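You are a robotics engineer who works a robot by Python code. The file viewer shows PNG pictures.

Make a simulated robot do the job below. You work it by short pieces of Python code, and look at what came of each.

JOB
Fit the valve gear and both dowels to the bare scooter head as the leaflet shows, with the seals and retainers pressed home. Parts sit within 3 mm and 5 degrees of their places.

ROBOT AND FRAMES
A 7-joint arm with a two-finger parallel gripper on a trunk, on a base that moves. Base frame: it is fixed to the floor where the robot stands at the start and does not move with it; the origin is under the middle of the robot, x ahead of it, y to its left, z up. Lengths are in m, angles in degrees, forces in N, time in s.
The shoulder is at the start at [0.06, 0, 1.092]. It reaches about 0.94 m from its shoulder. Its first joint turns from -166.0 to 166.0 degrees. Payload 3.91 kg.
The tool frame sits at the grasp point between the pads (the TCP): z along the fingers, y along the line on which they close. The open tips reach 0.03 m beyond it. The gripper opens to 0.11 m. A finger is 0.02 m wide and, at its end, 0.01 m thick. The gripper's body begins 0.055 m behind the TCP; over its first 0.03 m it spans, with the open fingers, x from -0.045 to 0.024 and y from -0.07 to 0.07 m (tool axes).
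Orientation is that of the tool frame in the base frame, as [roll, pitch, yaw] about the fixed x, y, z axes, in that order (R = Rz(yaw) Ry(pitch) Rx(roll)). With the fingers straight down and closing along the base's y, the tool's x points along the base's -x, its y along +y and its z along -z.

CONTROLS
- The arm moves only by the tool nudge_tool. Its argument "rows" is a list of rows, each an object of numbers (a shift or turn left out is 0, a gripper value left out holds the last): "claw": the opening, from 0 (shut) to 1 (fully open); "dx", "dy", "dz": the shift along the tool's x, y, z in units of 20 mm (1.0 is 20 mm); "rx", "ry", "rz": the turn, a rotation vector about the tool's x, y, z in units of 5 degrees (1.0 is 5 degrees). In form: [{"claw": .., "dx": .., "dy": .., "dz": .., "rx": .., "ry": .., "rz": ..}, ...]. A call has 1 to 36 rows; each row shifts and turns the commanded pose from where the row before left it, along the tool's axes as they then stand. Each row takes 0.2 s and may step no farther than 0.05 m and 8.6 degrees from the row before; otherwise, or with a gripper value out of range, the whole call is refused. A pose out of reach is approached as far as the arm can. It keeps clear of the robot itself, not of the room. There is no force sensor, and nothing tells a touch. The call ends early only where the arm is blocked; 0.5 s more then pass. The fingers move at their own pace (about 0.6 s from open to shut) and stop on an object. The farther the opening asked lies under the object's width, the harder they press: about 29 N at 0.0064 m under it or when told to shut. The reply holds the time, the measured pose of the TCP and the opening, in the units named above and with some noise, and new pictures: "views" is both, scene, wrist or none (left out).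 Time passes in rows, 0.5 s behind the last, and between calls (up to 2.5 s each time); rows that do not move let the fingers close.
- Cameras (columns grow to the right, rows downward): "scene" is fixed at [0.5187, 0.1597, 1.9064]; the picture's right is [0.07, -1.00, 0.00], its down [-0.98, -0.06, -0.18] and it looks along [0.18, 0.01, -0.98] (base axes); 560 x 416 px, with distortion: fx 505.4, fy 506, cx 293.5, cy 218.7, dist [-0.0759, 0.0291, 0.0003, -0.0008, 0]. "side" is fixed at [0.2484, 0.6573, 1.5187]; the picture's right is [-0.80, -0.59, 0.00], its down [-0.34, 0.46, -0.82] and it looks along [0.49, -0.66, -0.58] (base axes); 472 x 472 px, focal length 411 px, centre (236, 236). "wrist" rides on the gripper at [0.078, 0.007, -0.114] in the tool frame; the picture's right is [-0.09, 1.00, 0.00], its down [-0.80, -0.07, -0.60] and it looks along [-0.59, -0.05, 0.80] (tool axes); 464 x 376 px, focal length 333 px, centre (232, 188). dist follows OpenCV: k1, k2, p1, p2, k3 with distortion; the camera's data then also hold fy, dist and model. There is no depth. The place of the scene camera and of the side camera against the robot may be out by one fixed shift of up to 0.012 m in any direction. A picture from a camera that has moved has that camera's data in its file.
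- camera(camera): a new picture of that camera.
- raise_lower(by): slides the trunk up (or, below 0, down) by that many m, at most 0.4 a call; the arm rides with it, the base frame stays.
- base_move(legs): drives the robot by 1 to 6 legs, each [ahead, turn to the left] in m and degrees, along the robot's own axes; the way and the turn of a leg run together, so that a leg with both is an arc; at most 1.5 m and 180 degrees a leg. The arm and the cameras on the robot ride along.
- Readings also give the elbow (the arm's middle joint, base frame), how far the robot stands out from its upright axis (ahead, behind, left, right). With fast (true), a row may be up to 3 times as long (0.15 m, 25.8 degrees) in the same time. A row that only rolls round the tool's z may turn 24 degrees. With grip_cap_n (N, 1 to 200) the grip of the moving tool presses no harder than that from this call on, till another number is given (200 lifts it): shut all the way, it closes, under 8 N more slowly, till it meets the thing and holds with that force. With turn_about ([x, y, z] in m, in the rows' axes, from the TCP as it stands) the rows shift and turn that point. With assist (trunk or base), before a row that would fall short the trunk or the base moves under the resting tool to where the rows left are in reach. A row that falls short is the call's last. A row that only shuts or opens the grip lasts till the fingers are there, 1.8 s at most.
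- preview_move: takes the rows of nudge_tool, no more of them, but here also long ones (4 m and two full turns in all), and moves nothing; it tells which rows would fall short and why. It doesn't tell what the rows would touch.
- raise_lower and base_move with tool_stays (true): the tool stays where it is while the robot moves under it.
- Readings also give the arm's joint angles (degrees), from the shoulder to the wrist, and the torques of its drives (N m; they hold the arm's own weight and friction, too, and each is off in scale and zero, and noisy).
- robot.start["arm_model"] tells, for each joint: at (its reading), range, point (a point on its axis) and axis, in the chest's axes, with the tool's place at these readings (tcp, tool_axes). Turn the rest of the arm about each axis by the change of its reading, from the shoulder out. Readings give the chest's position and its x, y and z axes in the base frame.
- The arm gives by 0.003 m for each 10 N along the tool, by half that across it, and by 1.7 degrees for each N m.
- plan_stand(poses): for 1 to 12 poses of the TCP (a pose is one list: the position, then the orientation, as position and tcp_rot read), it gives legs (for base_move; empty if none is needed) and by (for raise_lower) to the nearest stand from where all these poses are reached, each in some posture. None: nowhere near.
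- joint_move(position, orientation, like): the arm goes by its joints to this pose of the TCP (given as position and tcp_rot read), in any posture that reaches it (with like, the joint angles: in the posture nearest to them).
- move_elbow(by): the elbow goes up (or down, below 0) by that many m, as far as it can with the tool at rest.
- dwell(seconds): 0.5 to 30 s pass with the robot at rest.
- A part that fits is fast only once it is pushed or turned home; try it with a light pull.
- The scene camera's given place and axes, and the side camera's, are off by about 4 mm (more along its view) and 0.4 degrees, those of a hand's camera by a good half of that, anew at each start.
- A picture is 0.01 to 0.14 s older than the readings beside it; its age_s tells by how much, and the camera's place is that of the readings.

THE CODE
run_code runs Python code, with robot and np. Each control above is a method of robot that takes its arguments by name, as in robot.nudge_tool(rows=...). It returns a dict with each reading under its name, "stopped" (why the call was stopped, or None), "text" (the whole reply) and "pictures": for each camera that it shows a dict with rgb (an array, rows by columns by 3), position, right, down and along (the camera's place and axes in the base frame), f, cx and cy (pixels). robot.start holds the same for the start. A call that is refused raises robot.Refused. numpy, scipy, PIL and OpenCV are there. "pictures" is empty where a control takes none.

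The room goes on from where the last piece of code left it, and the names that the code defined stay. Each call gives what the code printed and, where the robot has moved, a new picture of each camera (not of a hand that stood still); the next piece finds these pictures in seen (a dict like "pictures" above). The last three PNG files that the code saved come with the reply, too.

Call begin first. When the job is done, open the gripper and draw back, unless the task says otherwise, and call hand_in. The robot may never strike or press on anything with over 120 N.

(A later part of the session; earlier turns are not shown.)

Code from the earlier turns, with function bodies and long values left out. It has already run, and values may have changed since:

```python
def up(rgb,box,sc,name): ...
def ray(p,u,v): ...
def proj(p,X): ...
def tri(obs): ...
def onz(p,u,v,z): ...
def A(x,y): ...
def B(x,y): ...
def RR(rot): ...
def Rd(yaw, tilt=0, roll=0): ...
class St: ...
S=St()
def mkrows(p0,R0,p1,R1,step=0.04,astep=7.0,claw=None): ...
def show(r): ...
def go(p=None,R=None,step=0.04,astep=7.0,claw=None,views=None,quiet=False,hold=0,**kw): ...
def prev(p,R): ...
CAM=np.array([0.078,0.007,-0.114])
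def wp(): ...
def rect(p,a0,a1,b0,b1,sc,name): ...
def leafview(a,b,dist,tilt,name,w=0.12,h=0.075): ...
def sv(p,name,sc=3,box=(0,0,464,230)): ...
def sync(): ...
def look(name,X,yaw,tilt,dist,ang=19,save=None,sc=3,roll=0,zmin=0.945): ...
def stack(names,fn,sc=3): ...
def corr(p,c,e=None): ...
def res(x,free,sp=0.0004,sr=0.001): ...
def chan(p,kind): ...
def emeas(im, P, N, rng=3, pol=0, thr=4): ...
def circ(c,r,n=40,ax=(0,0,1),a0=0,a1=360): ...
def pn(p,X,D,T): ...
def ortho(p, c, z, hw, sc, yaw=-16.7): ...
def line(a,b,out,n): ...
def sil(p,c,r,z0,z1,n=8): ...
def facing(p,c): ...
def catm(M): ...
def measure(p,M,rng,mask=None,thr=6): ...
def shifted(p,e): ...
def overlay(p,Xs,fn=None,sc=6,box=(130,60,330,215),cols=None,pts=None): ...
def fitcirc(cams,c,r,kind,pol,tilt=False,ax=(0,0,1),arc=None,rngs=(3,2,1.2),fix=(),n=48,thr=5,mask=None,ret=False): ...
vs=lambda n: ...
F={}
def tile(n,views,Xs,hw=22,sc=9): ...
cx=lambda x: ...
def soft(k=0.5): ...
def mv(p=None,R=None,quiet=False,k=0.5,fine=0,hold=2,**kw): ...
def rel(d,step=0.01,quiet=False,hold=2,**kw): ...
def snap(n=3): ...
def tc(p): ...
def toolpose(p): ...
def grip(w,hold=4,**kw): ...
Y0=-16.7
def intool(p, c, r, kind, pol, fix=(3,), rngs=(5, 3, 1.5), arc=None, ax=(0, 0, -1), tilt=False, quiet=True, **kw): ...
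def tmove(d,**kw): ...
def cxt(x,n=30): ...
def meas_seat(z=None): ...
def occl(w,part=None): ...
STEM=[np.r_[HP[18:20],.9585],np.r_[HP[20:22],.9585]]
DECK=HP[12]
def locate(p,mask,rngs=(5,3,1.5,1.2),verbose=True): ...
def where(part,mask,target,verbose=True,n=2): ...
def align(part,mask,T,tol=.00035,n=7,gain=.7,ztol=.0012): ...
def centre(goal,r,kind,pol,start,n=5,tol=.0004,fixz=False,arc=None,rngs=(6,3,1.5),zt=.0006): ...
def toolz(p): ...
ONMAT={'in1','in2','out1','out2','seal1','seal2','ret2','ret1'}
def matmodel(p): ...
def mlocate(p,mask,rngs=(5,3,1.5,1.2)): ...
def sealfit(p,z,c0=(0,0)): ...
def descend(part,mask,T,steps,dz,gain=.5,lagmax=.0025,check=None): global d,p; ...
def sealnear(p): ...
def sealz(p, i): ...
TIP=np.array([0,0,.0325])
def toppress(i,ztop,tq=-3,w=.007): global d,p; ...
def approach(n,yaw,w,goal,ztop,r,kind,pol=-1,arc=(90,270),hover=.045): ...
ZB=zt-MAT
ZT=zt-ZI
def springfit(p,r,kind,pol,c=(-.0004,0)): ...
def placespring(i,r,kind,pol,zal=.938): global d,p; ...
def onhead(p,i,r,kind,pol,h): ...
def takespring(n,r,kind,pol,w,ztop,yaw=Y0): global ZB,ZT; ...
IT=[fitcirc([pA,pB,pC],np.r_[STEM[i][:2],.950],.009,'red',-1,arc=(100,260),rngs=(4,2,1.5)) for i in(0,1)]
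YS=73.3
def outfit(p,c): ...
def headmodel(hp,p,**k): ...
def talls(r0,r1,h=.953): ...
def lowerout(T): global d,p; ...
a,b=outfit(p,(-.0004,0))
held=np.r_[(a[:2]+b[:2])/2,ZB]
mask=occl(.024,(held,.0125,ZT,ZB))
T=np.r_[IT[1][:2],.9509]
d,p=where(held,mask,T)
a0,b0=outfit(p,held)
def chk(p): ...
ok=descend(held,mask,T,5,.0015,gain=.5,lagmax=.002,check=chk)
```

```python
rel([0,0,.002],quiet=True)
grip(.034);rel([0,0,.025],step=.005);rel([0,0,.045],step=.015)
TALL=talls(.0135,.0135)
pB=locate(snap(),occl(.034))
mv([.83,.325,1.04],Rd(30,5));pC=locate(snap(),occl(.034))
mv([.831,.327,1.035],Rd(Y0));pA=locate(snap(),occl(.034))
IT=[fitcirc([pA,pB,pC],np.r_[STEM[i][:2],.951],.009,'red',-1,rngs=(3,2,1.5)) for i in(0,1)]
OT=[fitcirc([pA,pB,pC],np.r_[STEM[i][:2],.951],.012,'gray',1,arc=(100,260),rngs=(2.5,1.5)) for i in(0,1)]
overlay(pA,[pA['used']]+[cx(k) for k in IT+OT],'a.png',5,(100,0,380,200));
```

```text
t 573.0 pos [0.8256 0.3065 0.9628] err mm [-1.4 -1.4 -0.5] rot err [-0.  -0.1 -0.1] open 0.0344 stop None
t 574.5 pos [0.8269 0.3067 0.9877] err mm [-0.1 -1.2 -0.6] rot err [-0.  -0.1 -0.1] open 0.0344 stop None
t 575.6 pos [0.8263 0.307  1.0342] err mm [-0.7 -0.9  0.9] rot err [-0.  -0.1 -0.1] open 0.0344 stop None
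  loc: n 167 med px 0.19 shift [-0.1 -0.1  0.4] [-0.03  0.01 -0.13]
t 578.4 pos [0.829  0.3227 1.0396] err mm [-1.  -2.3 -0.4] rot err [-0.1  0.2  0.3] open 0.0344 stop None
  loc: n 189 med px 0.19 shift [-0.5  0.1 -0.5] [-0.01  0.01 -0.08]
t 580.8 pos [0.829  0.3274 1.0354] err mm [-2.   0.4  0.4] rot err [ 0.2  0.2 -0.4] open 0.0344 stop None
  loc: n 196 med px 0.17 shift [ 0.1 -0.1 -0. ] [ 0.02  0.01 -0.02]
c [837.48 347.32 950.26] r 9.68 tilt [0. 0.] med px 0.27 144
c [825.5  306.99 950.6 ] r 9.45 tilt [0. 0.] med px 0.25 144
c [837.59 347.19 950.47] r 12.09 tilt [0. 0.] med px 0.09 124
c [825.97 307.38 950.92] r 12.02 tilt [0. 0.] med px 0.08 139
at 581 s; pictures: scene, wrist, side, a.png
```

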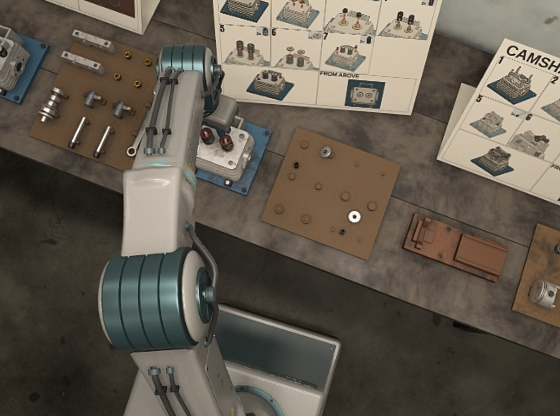

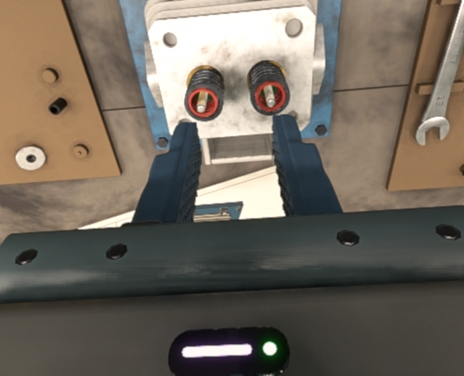

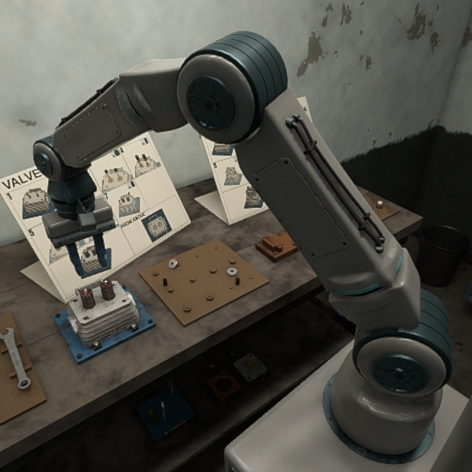

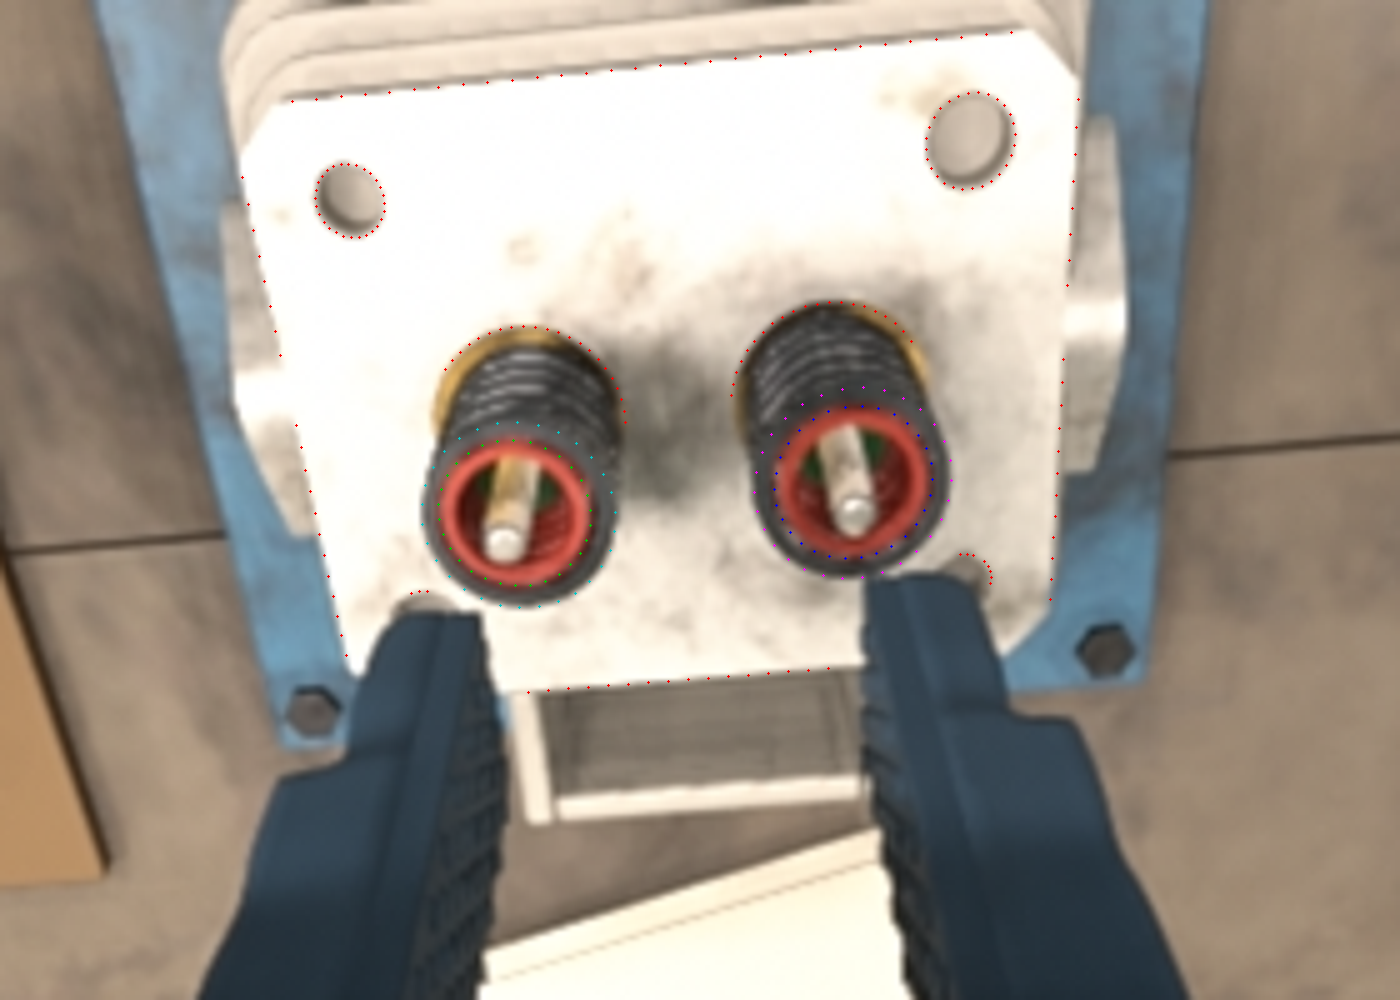

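```python
mv([.83,.10,1.02],Rd(40,10),claw=.06/.11)
X=F['ret1'][:3];R=Rd(75,45);a_=np.radians(25);c=X-0.20*(R@np.array([-np.sin(a_),-0.04,np.cos(a_)]));t=c-R@CAM
print(c,t,t+R@np.array([0,0,.0325]),t+R@np.array([0.03,0,-.06]));print(prev(t,R))
```

```text
t 583.7 pos [0.8309 0.0986 1.0204] err mm [ 0.9 -1.4  0.4] rot err [-0.2  0.1 -0.1] open 0.0602 stop None
[ 0.7865 -0.0733  0.9361] [0.8284 0.0561 0.9107] [0.8343 0.0783 0.8877] [ 0.8119 -0.0054  0.9319]
every row is in reach
at 584 s; pictures: scene, wrist, side
```

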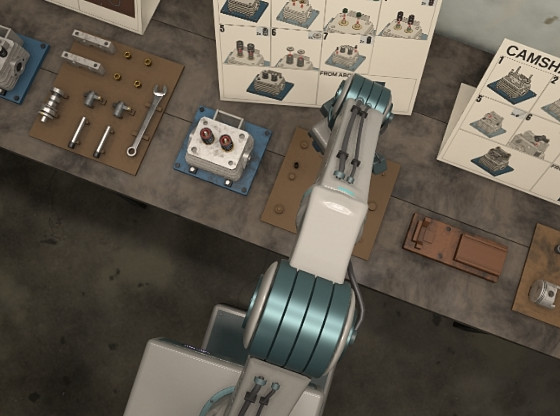

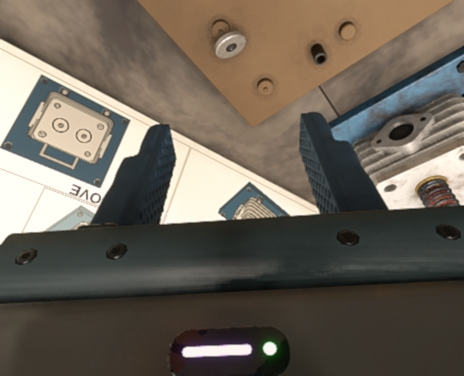

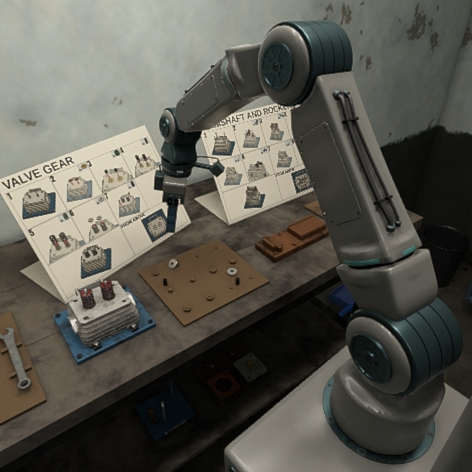

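```python
R=Rd(75,42);c=X-0.20*(R@np.array([-np.sin(a_),-0.04,np.cos(a_)]));t=c-R@CAM
mv(t+[0,0,.07],R,astep=5);mv(t,step=.015)
pR=snap(4);u,v=proj(pR,X).astype(int)
overlay(pR,[cx(F['ret1'])],'a.png',14,(u-40,v-35,u+40,v+35));
```

```text
t 586.2 pos [0.8277 0.0594 0.9835] err mm [-1.3  1.1  0.2] rot err [-0.1  0.   0. ] open 0.0602 stop None
t 587.6 pos [0.8279 0.0594 0.9135] err mm [-1.1  1.1  0.2] rot err [-0.1  0.1 -0. ] open 0.0602 stop None
at 588 s; pictures: scene, wrist, side, a.png
```

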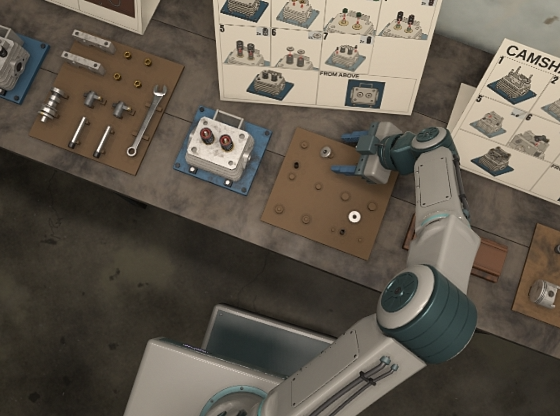

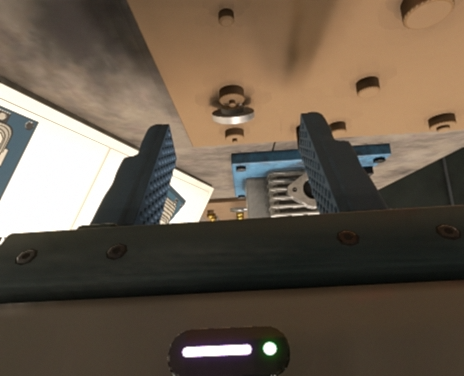

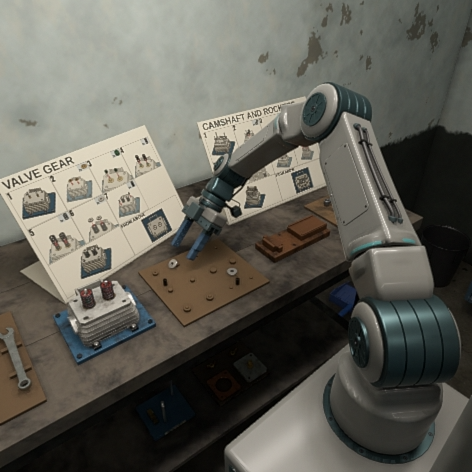

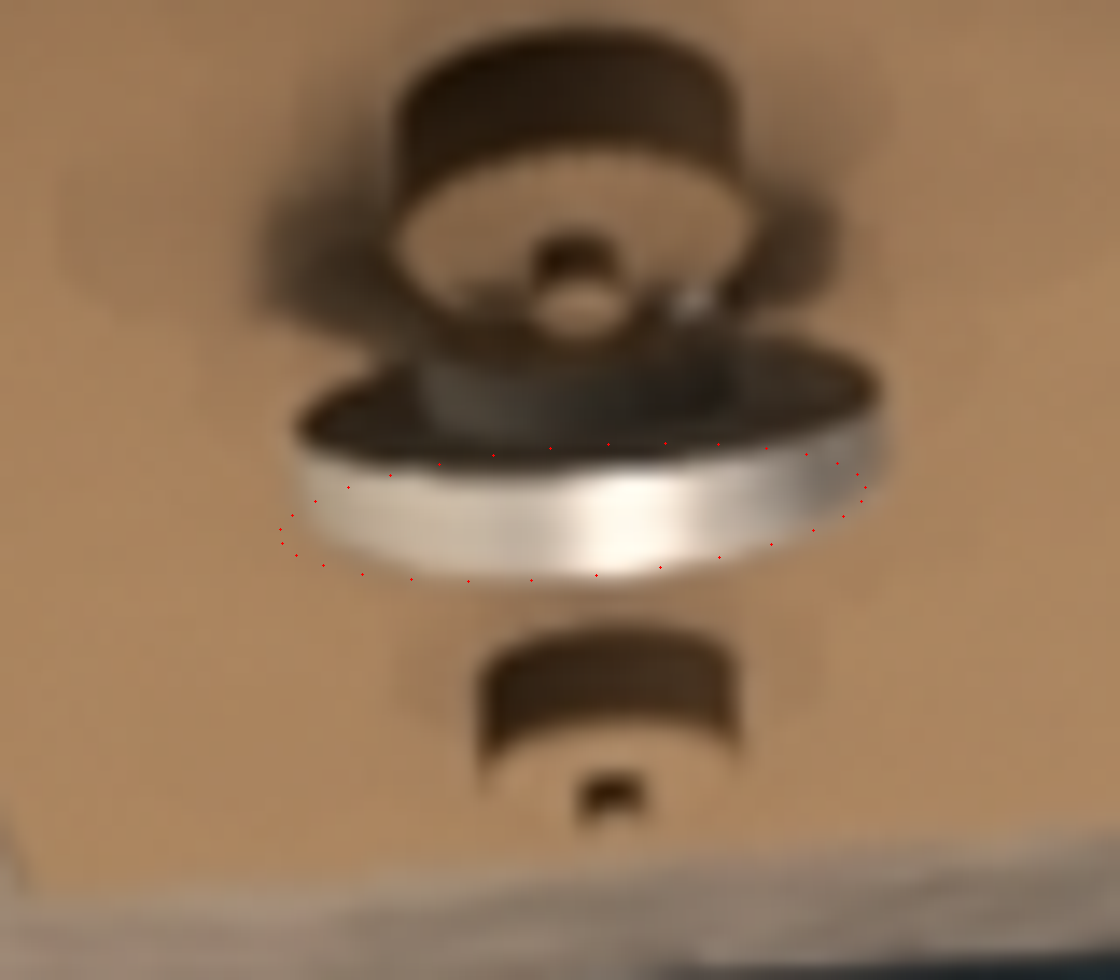

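```python
rel([0,0,.08],step=.02);mv([.76,.06,1.0],Rd(20,10),astep=5);mv([.7082,.0375,.97],Rd(Y0),claw=.038/.11)
mv([.7082,.0375,.905],step=.02)
def retfit(p,c,fix=(3,),r=.0123,**k): return intool(p,c,r,'blue',-1,fix=fix,rngs=(5,2.5,1.5),**k)
for k in range(2):
    p=snap();z=toolz(p)-.8648
    a=retfit(p,[0,0,z],fix=(2,));b=retfit(p,[0,0,z]);print(np.round(a[:4]*1000,2),np.round(b[:4]*1000,2),S.p[2]-.8648)
    if k==0:tmove([a[0]+.0005,a[1],z-.0295],step=.004)
overlay(tc(p),[cxt(a)],'a.png');
```

```text
t 589.5 pos [0.8273 0.0579 0.9941] err mm [-1.7 -0.4  0.8] rot err [-0.3  0.1 -0. ] open 0.0602 stop None
t 592.6 pos [0.7603 0.061  0.9993] err mm [ 0.3  1.  -0.7] rot err [ 0.3 -0.4 -0.1] open 0.0602 stop None
t 594.6 pos [0.7082 0.0361 0.9691] err mm [ 0.  -1.4 -0.9] rot err [ 0.  -0.   0.4] open 0.0385 stop None
t 595.9 pos [0.7082 0.0372 0.905 ] err mm [ 0.  -0.3  0. ] rot err [ 0.1  0.1 -0.2] open 0.0385 stop None
[ 0.73 -0.5  40.07 12.26] [ 0.49 -0.52 40.56 12.3 ] 0.040200000000000014
t 597.5 pos [0.7072 0.0381 0.8945] err mm [0.3 0.7 0.1] rot err [ 0.1  0.1 -0.2] open 0.0385 stop None
[ 0.   -0.03 29.56 12.24] [-0.36 -0.05 30.24 12.3 ] 0.02963115428911245
at 598 s; pictures: scene, wrist, side, a.png
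```

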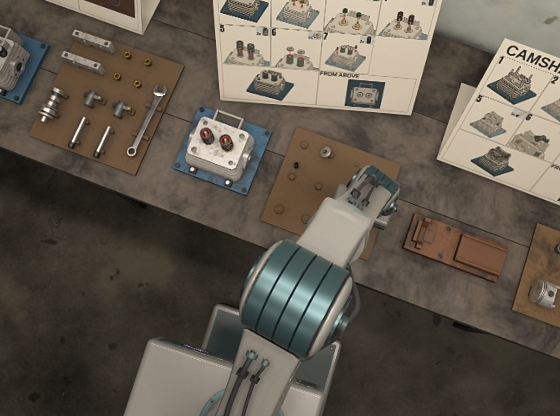

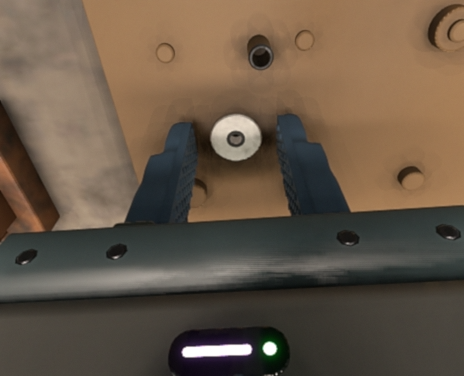

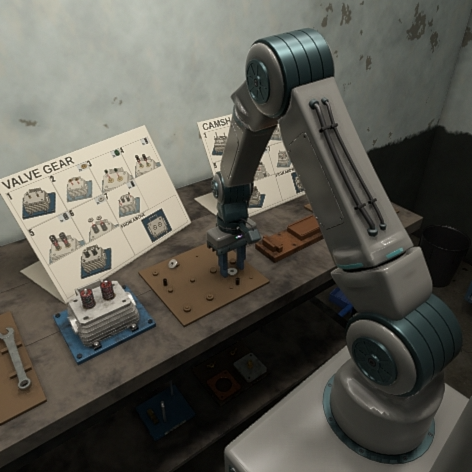

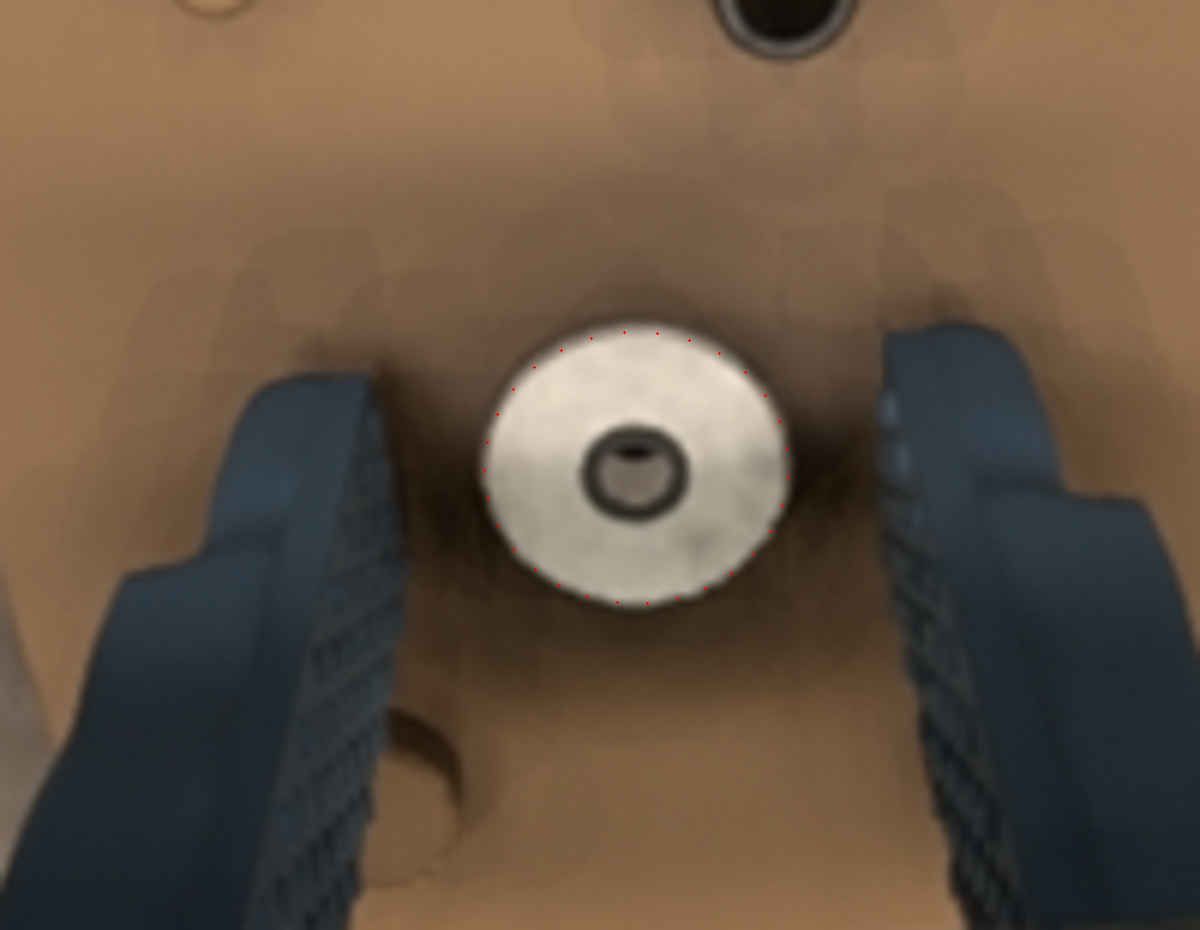

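```python
def ringfit(p,z,c=(0,0)): return intool(p,[c[0],c[1],z],.0043,'gray',1,fix=(2,),rngs=(2.5,1.5))
print(ringfit(p,.0297)*1000)
tmove([0,0,.0009])
zs=[]
p=snap();zs+=[toolz(p)-.8648,S.p[2]-.8648];b=retfit(p,[0,0,.029]);zs.append(b[2]-.0005);print(zs,b*1000)
grip(.029,hold=2);grip(0.0,grip_cap_n=20,hold=5)
p=snap();zs.append(toolz(p)-.8648);ZR=np.mean(zs);print(zs,ZR,ringfit(p,ZR)*1000)
rel([0,0,.012],step=.004);rel([0,0,.04],step=.02);ONMAT.discard('ret2')
rel([0,0,.08],step=.03);mv([*STEM[0][:2],1.025],Rd(Y0))
p=snap();a=ringfit(p,ZR);print(a*1000)
held=a[:3].copy();mask=occl(.024,(held,.0127,ZR,ZR+.005))
d,p=where(held,mask,STEM[0])
overlay(tc(p),[cxt(a),circ(held,.0123,30)[0]],'a.png');
```

```text
[-0.156  -0.1089 29.7     4.3906  0.     -0.    ]
t 598.7 pos [0.7079 0.0379 0.893 ] err mm [ 1.   0.5 -0.5] rot err [ 0.1  0.1 -0.2] open 0.0385 stop None
[np.float64(0.028187704056471974), np.float64(0.028731154289112437), np.float64(0.026669333343218953)] [ 0.9915  0.0037 27.1693 12.3     0.     -0.    ]
t 600.2 pos [0.708  0.0379 0.8928] err mm [ 1.1  0.5 -0.7] rot err [ 0.1  0.1 -0.2] open 0.0287 stop None
t 602.0 pos [0.7081 0.0379 0.8927] err mm [ 1.2  0.5 -0.8] rot err [ 0.   0.1 -0.2] open 0.0239 stop None
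[np.float64(0.028187704056471974), np.float64(0.028731154289112437), np.float64(0.026669333343218953), np.float64(0.02793127637875703)] 0.0278798670168901 [ 0.1394 -0.0781 27.8799  4.3957  0.     -0.    ]
t 603.6 pos [0.7066 0.0381 0.9061] err mm [-0.3  0.7  0.6] rot err [ 0.   0.1 -0.2] open 0.0239 stop None
t 604.6 pos [0.7074 0.0363 0.9455] err mm [ 0.5 -1.1 -0. ] rot err [-0.   0.  -0.3] open 0.0239 stop None
t 605.8 pos [0.7077 0.0376 1.0258] err mm [0.8 0.2 0.3] rot err [ 0.1  0.2 -0.3] open 0.0239 stop None
t 608.3 pos [0.8389 0.3483 1.0233] err mm [ 1.3  1.4 -1.7] rot err [ 0.1 -0.   0.1] open 0.0239 stop None
[ 0.1098 -0.1003 27.8799  4.3939  0.     -0.    ]
  loc: n 189 med px 0.17 shift [-0.8 -0.2  0. ] [ 0.01  0.01 -0.03]
part - target mm [ 1.59  1.47 36.74] tool tilt [0.08 0.27]
at 609 s; pictures: scene, wrist, side, a.png
```

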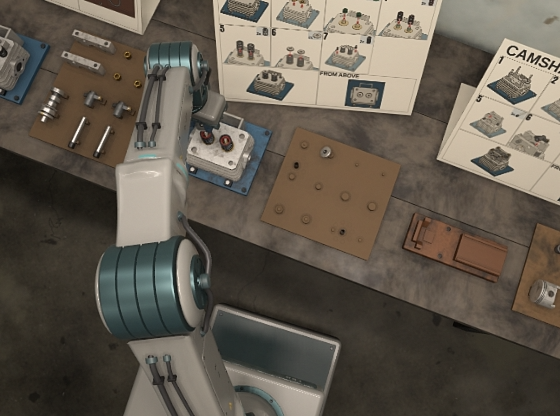

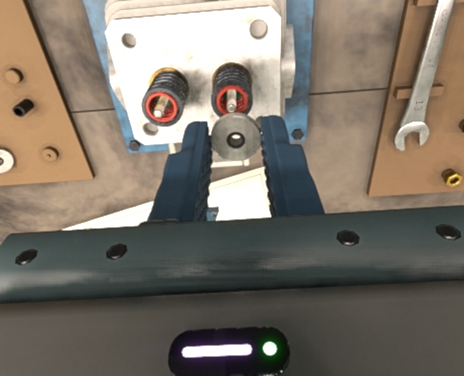

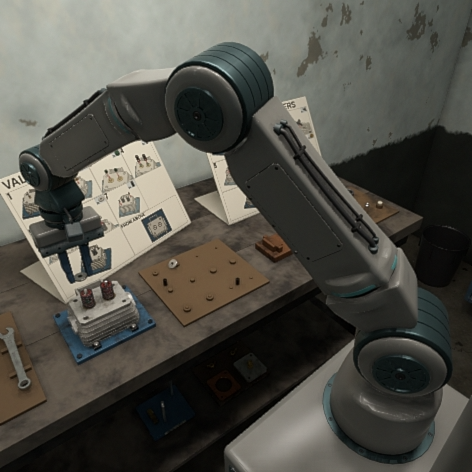

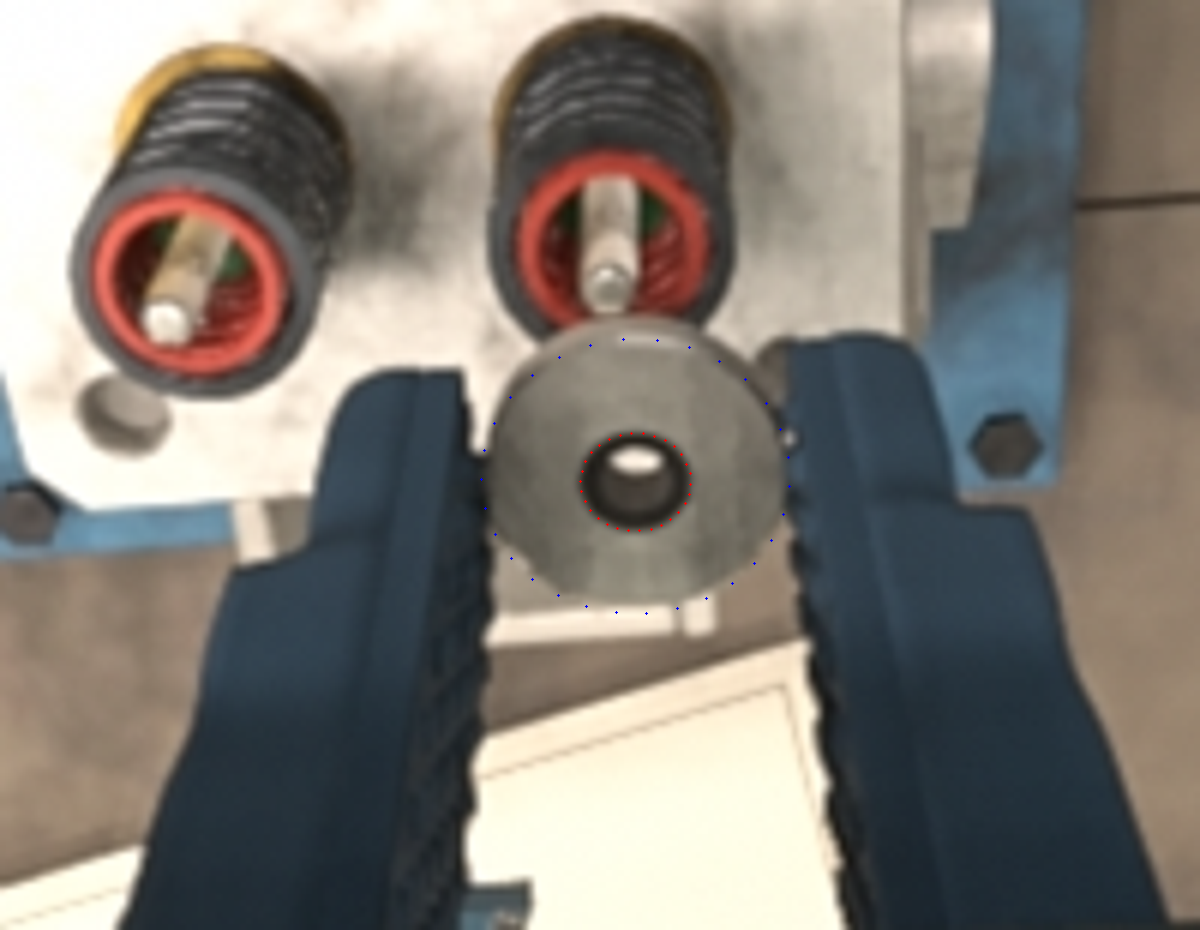

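```python
def threadret(i,n=8):
    global d,p
    d,p=where(held,mask,STEM[i],verbose=False)
    rel([-d[0],-d[1],-d[2]+.018],step=.008)
    d,p=where(held,mask,STEM[i],verbose=False);rel([-d[0]*.7,-d[1]*.7,-d[2]+.0108],step=.004)
    d,p=align(held,mask,STEM[i]+[0,0,.0105],tol=.00035,n=7,gain=.55)
    d,p=where(held,mask,STEM[i],verbose=False)
    def chk(p):
        a=ringfit(p,ZR,held);print('     in hand',np.round((a[:2]-held[:2])*1000,2));return np.linalg.norm(a[:2]-held[:2])<.0007
    return descend(held,mask,STEM[i],n,.0012,gain=.5,lagmax=.0022,check=chk)
print(threadret(0))
overlay(p,[circ(STEM[0],.0025,16)[0]],'a.png',10,(185,100,285,190));
```

```text
part - target mm [ 1.59  1.49 36.7 ] tool tilt [0.08 0.27]
t 610.9 pos [0.8356 0.3457 1.0059] err mm [-0.4  0.3 -0.4] rot err [ 0.1 -0.   0.1] open 0.0239 stop None
part - target mm [-1.68 -0.51 18.86] tool tilt [-0.01  0.24]
t 612.5 pos [0.8368 0.3454 0.9975] err mm [-0.4 -0.3 -0.7] rot err [ 0.1 -0.   0.1] open 0.0239 stop None
part - target mm [-0.54 -0.31  1.22] tool tilt [0.02 0.3 ]
part - target mm [-0.38 -0.12 -0.05] tool tilt [0.01 0.24]
part - target mm [-0.35 -0.14 -0.12] tool tilt [0.02 0.25]
part - target mm [-0.35 -0.13 -0.11] tool tilt [0.02 0.23]
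part - target mm [-0.37 -0.11 -0.07] tool tilt [0.02 0.23]
part - target mm [-0.36 -0.12 -0.1 ] tool tilt [0.02 0.24]
part - target mm [0.48 0.08 0.89] tool tilt [0.28 0.25]
part - target mm [ 0.48  0.07 11.4 ] tool tilt [0.28 0.26]
part - target mm [ 0.09 -0.49  9.71] tool tilt [-0.05  0.22]
     lag mm -0.5 [0.11, -18.65, -0.25, -7.57, -0.05, 0.07, 0.05] 0.0239
     in hand [0.03 0.02]
part - target mm [-0.13 -0.24  9.18] tool tilt [-0.07  0.26]
     lag mm 0.2 [0.41, -18.0, -0.7, -7.18, -0.02, -0.14, 0.09] 0.0239
     in hand [0.02 0.02]
part - target mm [-0.43  0.01  6.71] tool tilt [-0.07  0.19]
     lag mm -1.1 [0.21, -19.68, -1.21, -7.91, -0.06, -0.26, 0.07] 0.0239
     in hand [0.01 0.01]
part - target mm [-0.47 -0.02  5.74] tool tilt [0.01 0.27]
     lag mm -0.9 [-0.15, -19.72, -0.63, -7.23, -0.05, -0.12, 0.06] 0.0239
     in hand [0.01 0.02]
part - target mm [-0.46  0.13  5.52] tool tilt [-0.09  0.12]
     lag mm 0.1 [0.42, -19.55, -0.26, -8.87, 0.01, -0.57, 0.03] 0.0239
     in hand [0.03 0.  ]
part - target mm [-0.42 -0.05  3.92] tool tilt [-0.15  0.37]
     lag mm -0.3 [0.22, -19.52, -0.45, -8.53, 0.04, -0.59, 0.03] 0.0239
     in hand [ 0.01 -0.  ]
part - target mm [-0.4  -0.14  2.73] tool tilt [-0.22  0.5 ]
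     lag mm -0.3 [0.24, -19.54, -0.33, -8.34, -0.04, -0.71, 0.08] 0.0239
     in hand [0.   0.01]
part - target mm [-0.37  0.3   1.95] tool tilt [-0.35  0.09]
     lag mm 0.1 [-0.59, -19.33, 0.44, -9.38, 0.16, -1.14, 0.07] 0.0239
     in hand [ 0.01 -0.01]
True
at 630 s; pictures: scene, wrist, side, a.png
```

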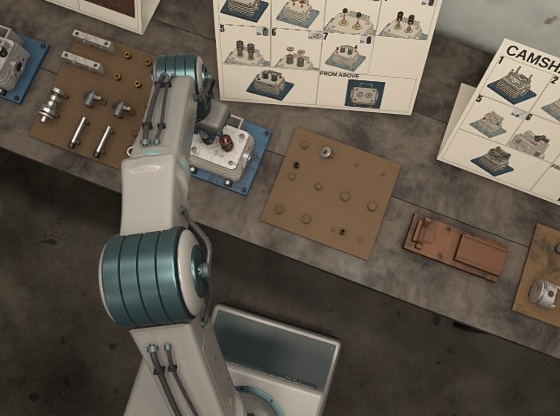

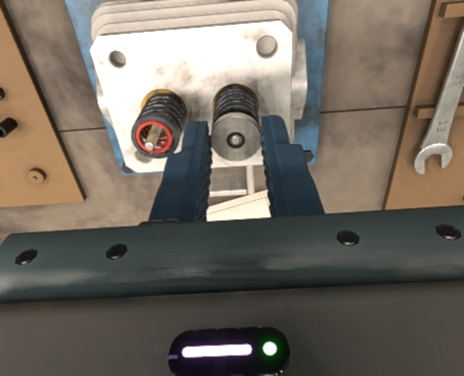

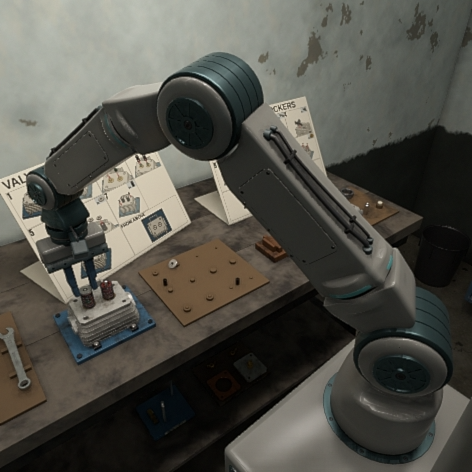

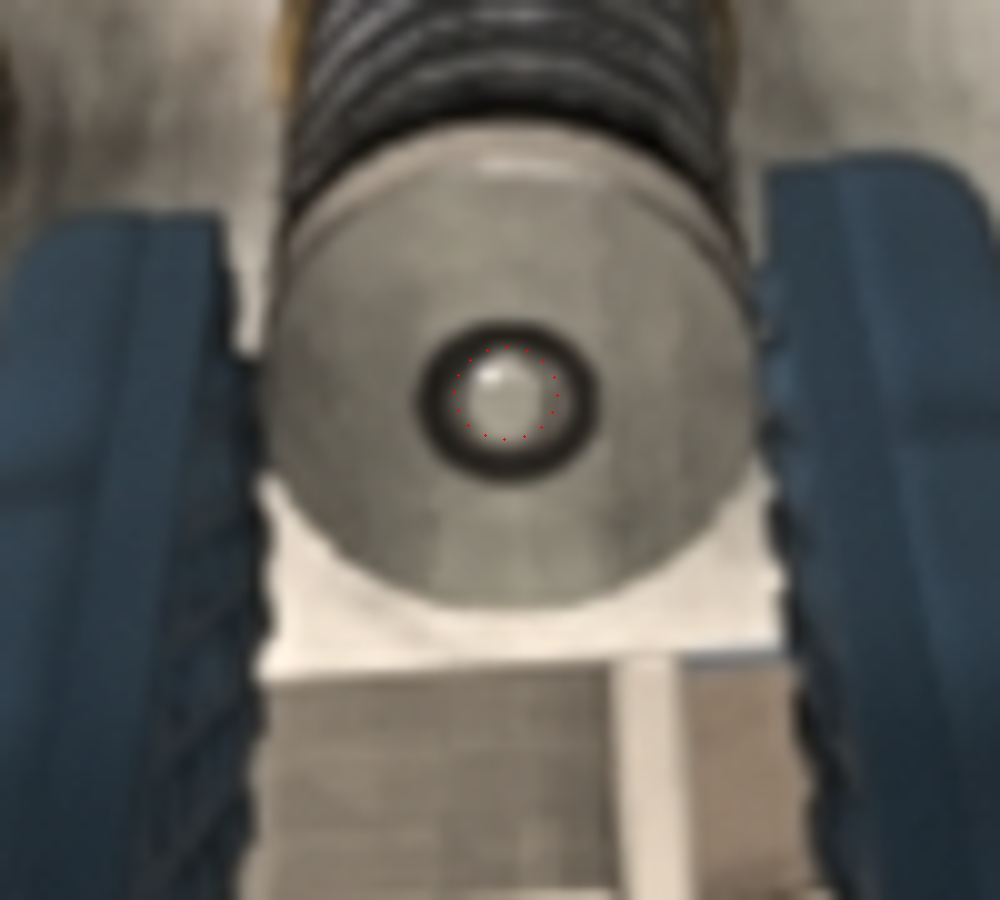

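```python
rel([-.0012,.0003,0])
d,p=where(held,mask,STEM[0],verbose=False);print(S.last['joint torques'])
def chk(p):
    a=ringfit(p,ZR,held);print('     in hand',np.round((a[:2]-held[:2])*1000,2));return np.linalg.norm(a[:2]-held[:2])<.0007
descend(held,mask,STEM[0],9,.0012,gain=0,lagmax=.004,check=chk)
overlay(p,[circ(STEM[0],.0025,16)[0]],'a.png',10,(185,100,285,190));
```

```text
t 631.0 pos [0.8373 0.3474 0.9881] err mm [-0.9  0.5  0.1] rot err [0.2 0.1 0.2] open 0.0239 stop None
part - target mm [-0.38  0.16  1.24] tool tilt [-0.27  0.33]
[-0.25, -20.04, -0.38, -8.96, 0.16, -0.73, 0.06]
part - target mm [-0.42  0.16  0.46] tool tilt [-0.11  0.2 ]
     lag mm 0.4 [0.0, -19.2, -0.14, -8.5, 0.07, -0.72, 0.08] 0.0239
     in hand [ 0.02 -0.  ]
part - target mm [-0.48  0.29 -0.38] tool tilt [-0.14  0.24]
     lag mm 0.8 [-0.78, -19.17, 0.16, -8.49, 0.18, -0.83, 0.09] 0.0239
     in hand [-0.01 -0.01]
part - target mm [-0.42  0.24 -1.16] tool tilt [-0.16  0.24]
     lag mm 1.2 [-0.19, -19.29, -0.24, -8.82, 0.1, -0.78, 0.05] 0.0239
     in hand [-0.07 -0.03]
part - target mm [-0.68  0.17 -1.46] tool tilt [-0.37 -0.05]
     lag mm 2.1 [-1.0, -17.6, 0.15, -8.9, 0.25, -1.18, 0.08] 0.0235
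     in hand [-0.16 -0.01]
part - target mm [-0.71  0.11 -1.5 ] tool tilt [-0.16  0.06]
     lag mm 3.3 [0.07, -16.86, -0.14, -7.29, 0.05, -0.79, 0.02] 0.0235
     in hand [-0.15  0.01]
part - target mm [-0.64  0.06 -1.64] tool tilt [-0.08  0.21]
     lag mm 4.3 [0.05, -15.03, -0.06, -6.41, 0.0, -0.86, 0.11] 0.0235
     in hand [-0.2  0. ]
at 639 s; pictures: scene, wrist, side, a.png
```

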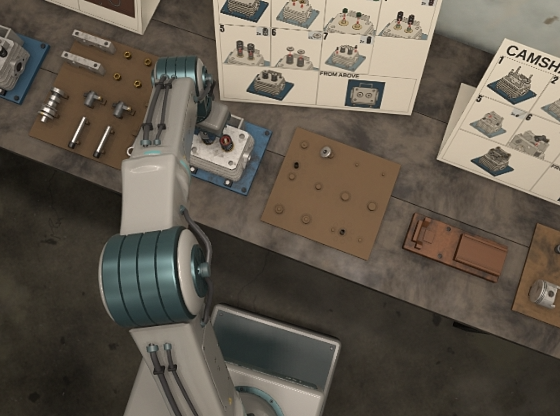

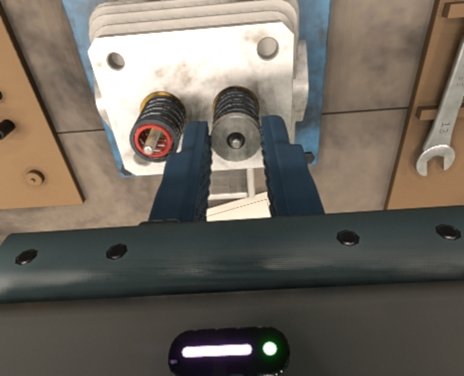

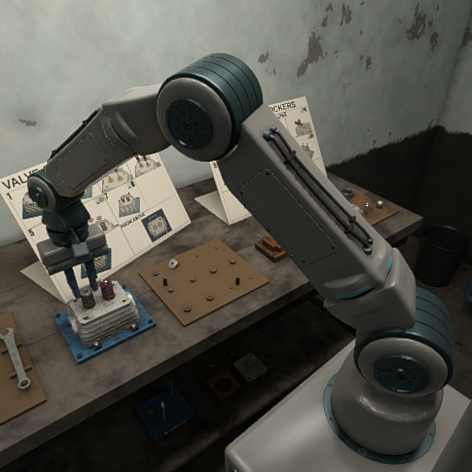

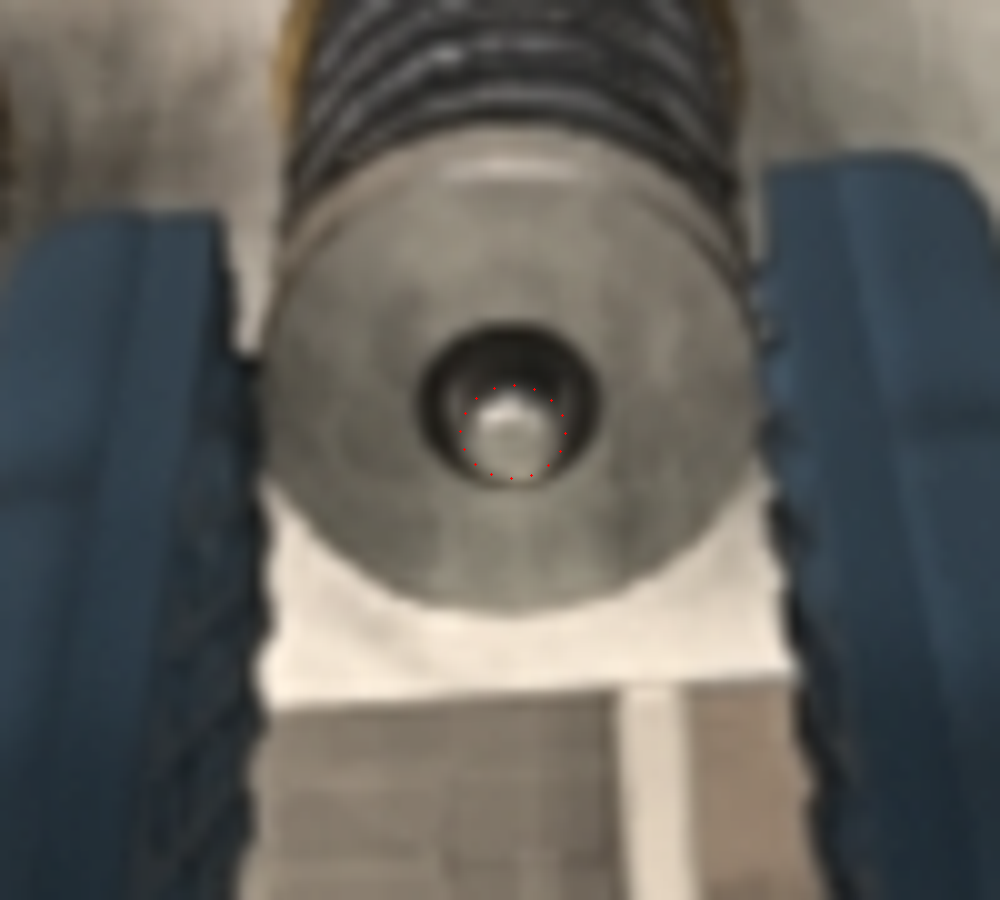

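```python
t=toolpose(p)[0];rel([-.0005,0,t[2]-S.p[2]],step=.003)
grip(.031,grip_cap_n=200);rel([0,0,.02],step=.005);rel([0,0,.04],step=.015)
pA=locate(snap(),occl(.031))
def lowview(yaw=Y0,tilt=38,X=(.8315,.3266,.947),dist=.215):
    R=Rd(yaw,tilt);a_=np.radians(21);c=np.array(X)-dist*(R@np.array([-np.sin(a_),-0.04,np.cos(a_)]));t=c-R@CAM
    print('tips',t+R@TIP)
    mv(t+[0,0,.04],R,astep=5,claw=.09/.11);mv(t,step=.015)
    return locate(snap(4),occl(.09))
pL=lowview()
def retz(cams,i,z=.9555): return fitcirc(cams,np.r_[STEM[i][:2],z],.0043,'gray',1,rngs=(3,1.5),arc=(-110,110),fix=(0,1,3))
retz([pA],0);retz([pL],0)
u,v=proj(pL,[.8315,.3266,.945]).astype(int)
overlay(pL,[],'a.png',9,(u-75,max(v-55,0),u+75,max(v-55,0)+110));
```

```text
t 639.8 pos [0.8381 0.3471 0.9854] err mm [0.4 0.2 0.7] rot err [-0.1  0.1  0.3] open 0.0235 stop None
t 641.4 pos [0.8369 0.3476 0.985 ] err mm [-0.8  0.7  0.3] rot err [-0.   0.2  0.3] open 0.0307 stop None
t 642.7 pos [0.8365 0.3468 1.0045] err mm [-1.2 -0.1 -0.2] rot err [-0.1  0.1  0.3] open 0.0307 stop None
t 643.8 pos [0.8384 0.3466 1.0446] err mm [ 0.7 -0.3 -0.1] rot err [-0.1  0.1  0.3] open 0.0307 stop None
  loc: n 232 med px 0.17 shift [0.4 0.1 0.4] [-0.01 -0.01 -0.  ]
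tips [0.8007 0.3375 0.9903]
t 646.6 pos [0.7813 0.3435 1.0553] err mm [-0.2  0.2 -0.6] rot err [ 0.1 -0.1  0.1] open 0.0903 stop None
t 647.9 pos [0.7797 0.3444 1.0153] err mm [-1.8  1.1 -0.6] rot err [ 0.1 -0.1  0.1] open 0.0903 stop None
  loc: n 166 med px 0.26 shift [-2.7  0.2 -3. ] [ 0.1  -0.75 -0.01]
c [837.63 346.85 955.46] r 4.3 tilt [0. 0.] med px 0.12 48
c [837.63 346.85 955.79] r 4.3 tilt [0. 0.] med px 0.27 48
at 648 s; pictures: scene, wrist, side, a.png
```

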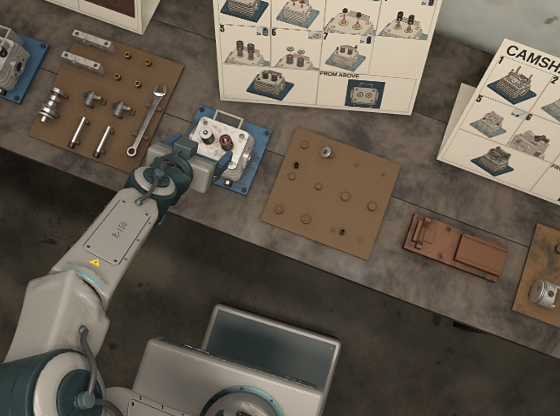

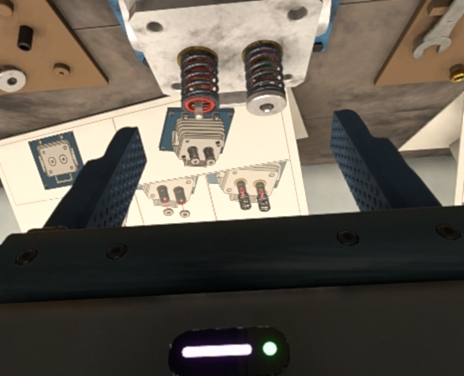

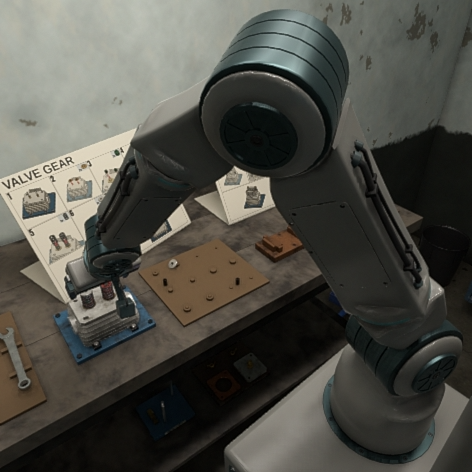

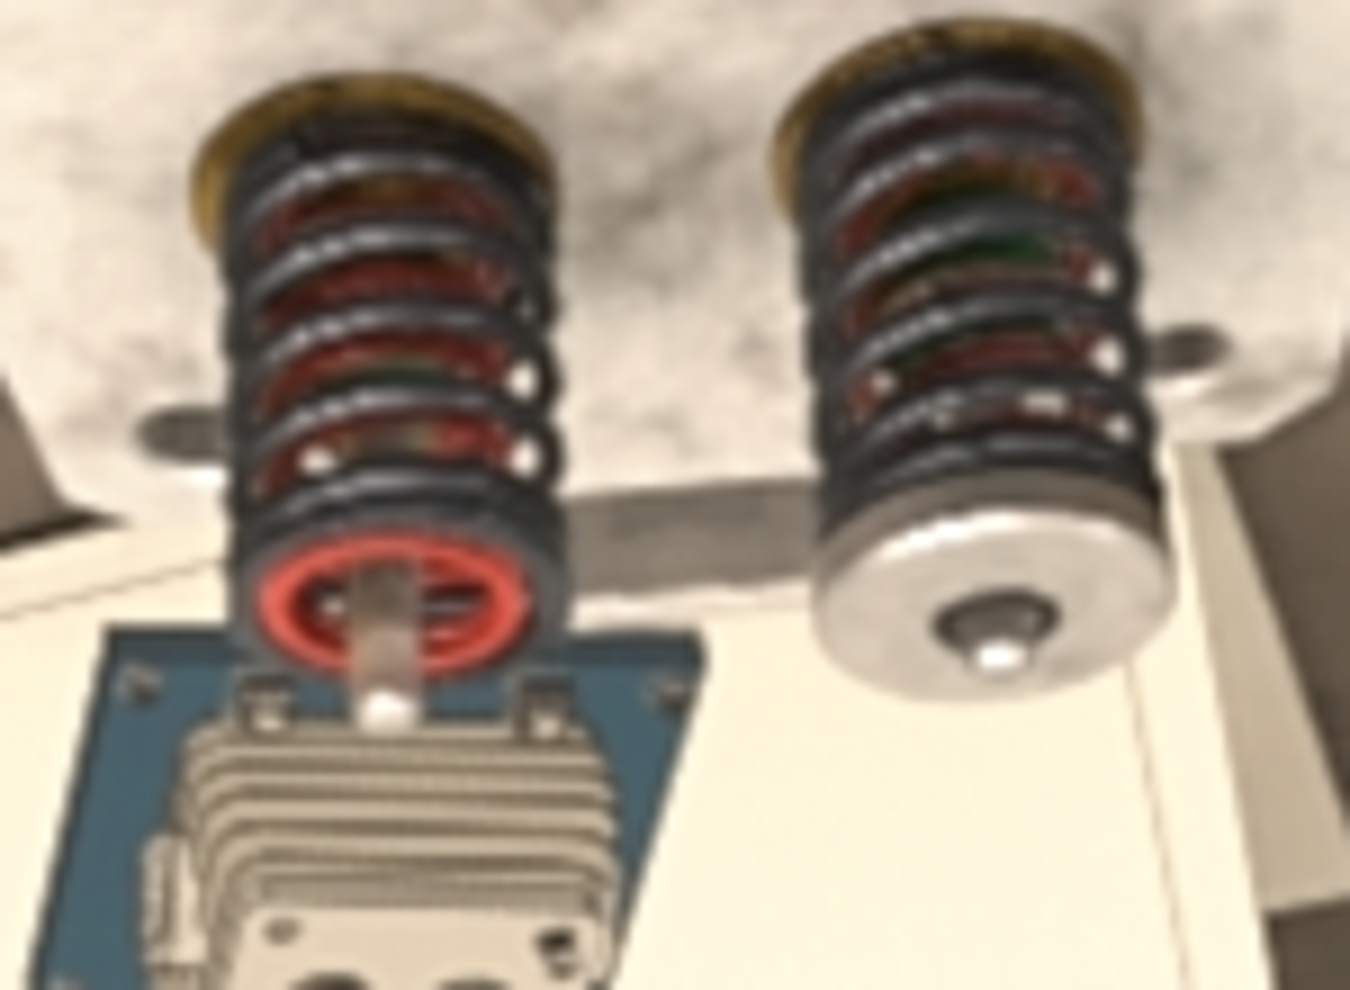

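```python
rel([0,0,.04],step=.02);mv([*STEM[0][:2],1.03],Rd(Y0),astep=5,claw=.010/.11);print(S.last['elbow'],S.last['joint angles'])
m10=occl(.010)
def retz(p,i,z=.9555): return fitcirc([p],np.r_[STEM[i][:2],z-.004],.0125,'gray',-1,rngs=(4,1.5),arc=(-25,25),fix=(0,1,3),ret=True)[2]+.004
def pressret(i,tq=2,n=9):
    global d,p
    T=np.r_[STEM[i][:2],.9555]
    d,p=where(TIP,m10,T,verbose=False);rel([-d[0],-d[1],-d[2]+.008],step=.01)
    d,p=align(TIP,m10,T+[0,0,.004],tol=.0007,n=4,gain=.7)
    d,p=where(TIP,m10,T)
    def chk(p): return S.last['joint torques'][1]<tq
    descend(TIP,m10,T,4,.0015,gain=0,lagmax=.03,check=chk)
    descend(TIP,m10,T,n,.0025,gain=0,lagmax=.035,check=chk)
    overlay(p,[],'a.png',10,(185,100,285,190))
pressret(0)
```

```text
t 649.2 pos [0.781  0.3432 1.056 ] err mm [-0.5 -0.1  0.1] rot err [ 0.1 -0.  -0. ] open 0.0903 stop None
t 651.4 pos [0.8371 0.3478 1.0289] err mm [-0.5  0.9 -1.1] rot err [-0.2 -0.  -0. ] open 0.0102 stop None
[0.5239, 0.2946, 1.3807] [-28.4, 34.8, -5.6, 86.4, 3.7, 58.9, 25.7]
part - target mm [-0.2   0.55 41.54] tool tilt [-0.   -0.02]
t 653.1 pos [0.8375 0.3474 0.9958] err mm [-0.3  1.1 -0.7] rot err [-0.2 -0.  -0. ] open 0.0102 stop None
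part - target mm [-0.15  1.4   3.53] tool tilt [ 0.1 -0.1]
part - target mm [0.21 0.2  1.19] tool tilt [-0.   -0.02]
  loc: n 188 med px 0.19 shift [ 0.1 -0.3 -0.9] [ 0.04 -0.04 -0.02]
part - target mm [0.19 0.23 5.26] tool tilt [ 0.   -0.03]
part - target mm [-0.52 -0.5   4.02] tool tilt [0.07 0.02]
     lag mm 0.3 [0.24, -18.66, -0.5, -7.46, -0.1, 0.06, 0.08] 0.0102
part - target mm [-0.44 -0.42  2.91] tool tilt [0.1  0.11]
     lag mm 0.6 [-0.26, -19.72, -0.31, -7.61, -0.08, 0.1, 0.04] 0.0102
part - target mm [-0.33 -0.26  1.74] tool tilt [0.09 0.08]
     lag mm 1.0 [0.3, -19.37, -0.34, -8.1, -0.08, 0.04, 0.0] 0.0102
part - target mm [0.06 0.07 0.25] tool tilt [0.06 0.1 ]
     lag mm 1.0 [0.46, -19.76, -0.07, -7.51, 0.01, 0.03, 0.1] 0.0102
part - target mm [ 0.09  0.14 -0.08] tool tilt [0.08 0.09]
     lag mm 2.2 [0.07, -16.88, 0.31, -6.54, -0.08, -0.12, 0.04] 0.0102
part - target mm [ 0.11  0.15 -0.13] tool tilt [0.14 0.08]
     lag mm 4.6 [-0.25, -13.84, 0.13, -4.49, 0.04, -0.19, 0.07] 0.0102
part - target mm [ 0.04  0.13 -0.11] tool tilt [0.3  0.11]
     lag mm 7.1 [0.41, -11.25, 0.16, -3.18, 0.05, -0.3, 0.07] 0.0102
part - target mm [ 0.04  0.18 -0.12] tool tilt [0.35 0.14]
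     lag mm 9.6 [-0.07, -9.38, 0.34, -2.17, -0.06, -0.36, 0.08] 0.0102
part - target mm [ 0.04  0.11 -0.17] tool tilt [0.44 0.22]
     lag mm 12.1 [0.09, -7.08, 0.53, -0.75, -0.05, -0.47, 0.07] 0.0102
part - target mm [ 0.08  0.26 -0.25] tool tilt [0.44 0.05]
     lag mm 14.5 [0.33, -3.94, 0.4, 0.8, -0.04, -0.51, 0.02] 0.0102
part - target mm [ 0.09  0.22 -0.18] tool tilt [0.56 0.13]
     lag mm 17.1 [-0.52, -1.64, 0.34, 3.17, 0.01, -0.13, 0.03] 0.0102
part - target mm [ 0.07  0.2  -0.12] tool tilt [0.63 0.16]
     lag mm 19.6 [0.49, 1.86, 0.28, 4.32, 0.05, -0.19, 0.07] 0.0102
part - target mm [ 0.08  0.24 -0.12] tool tilt [0.58 0.15]
     lag mm 22.1 [0.06, 4.04, 0.5, 5.38, 0.05, -0.76, 0.11] 0.0102
check failed
at 671 s; pictures: scene, wrist, side, a.png
```

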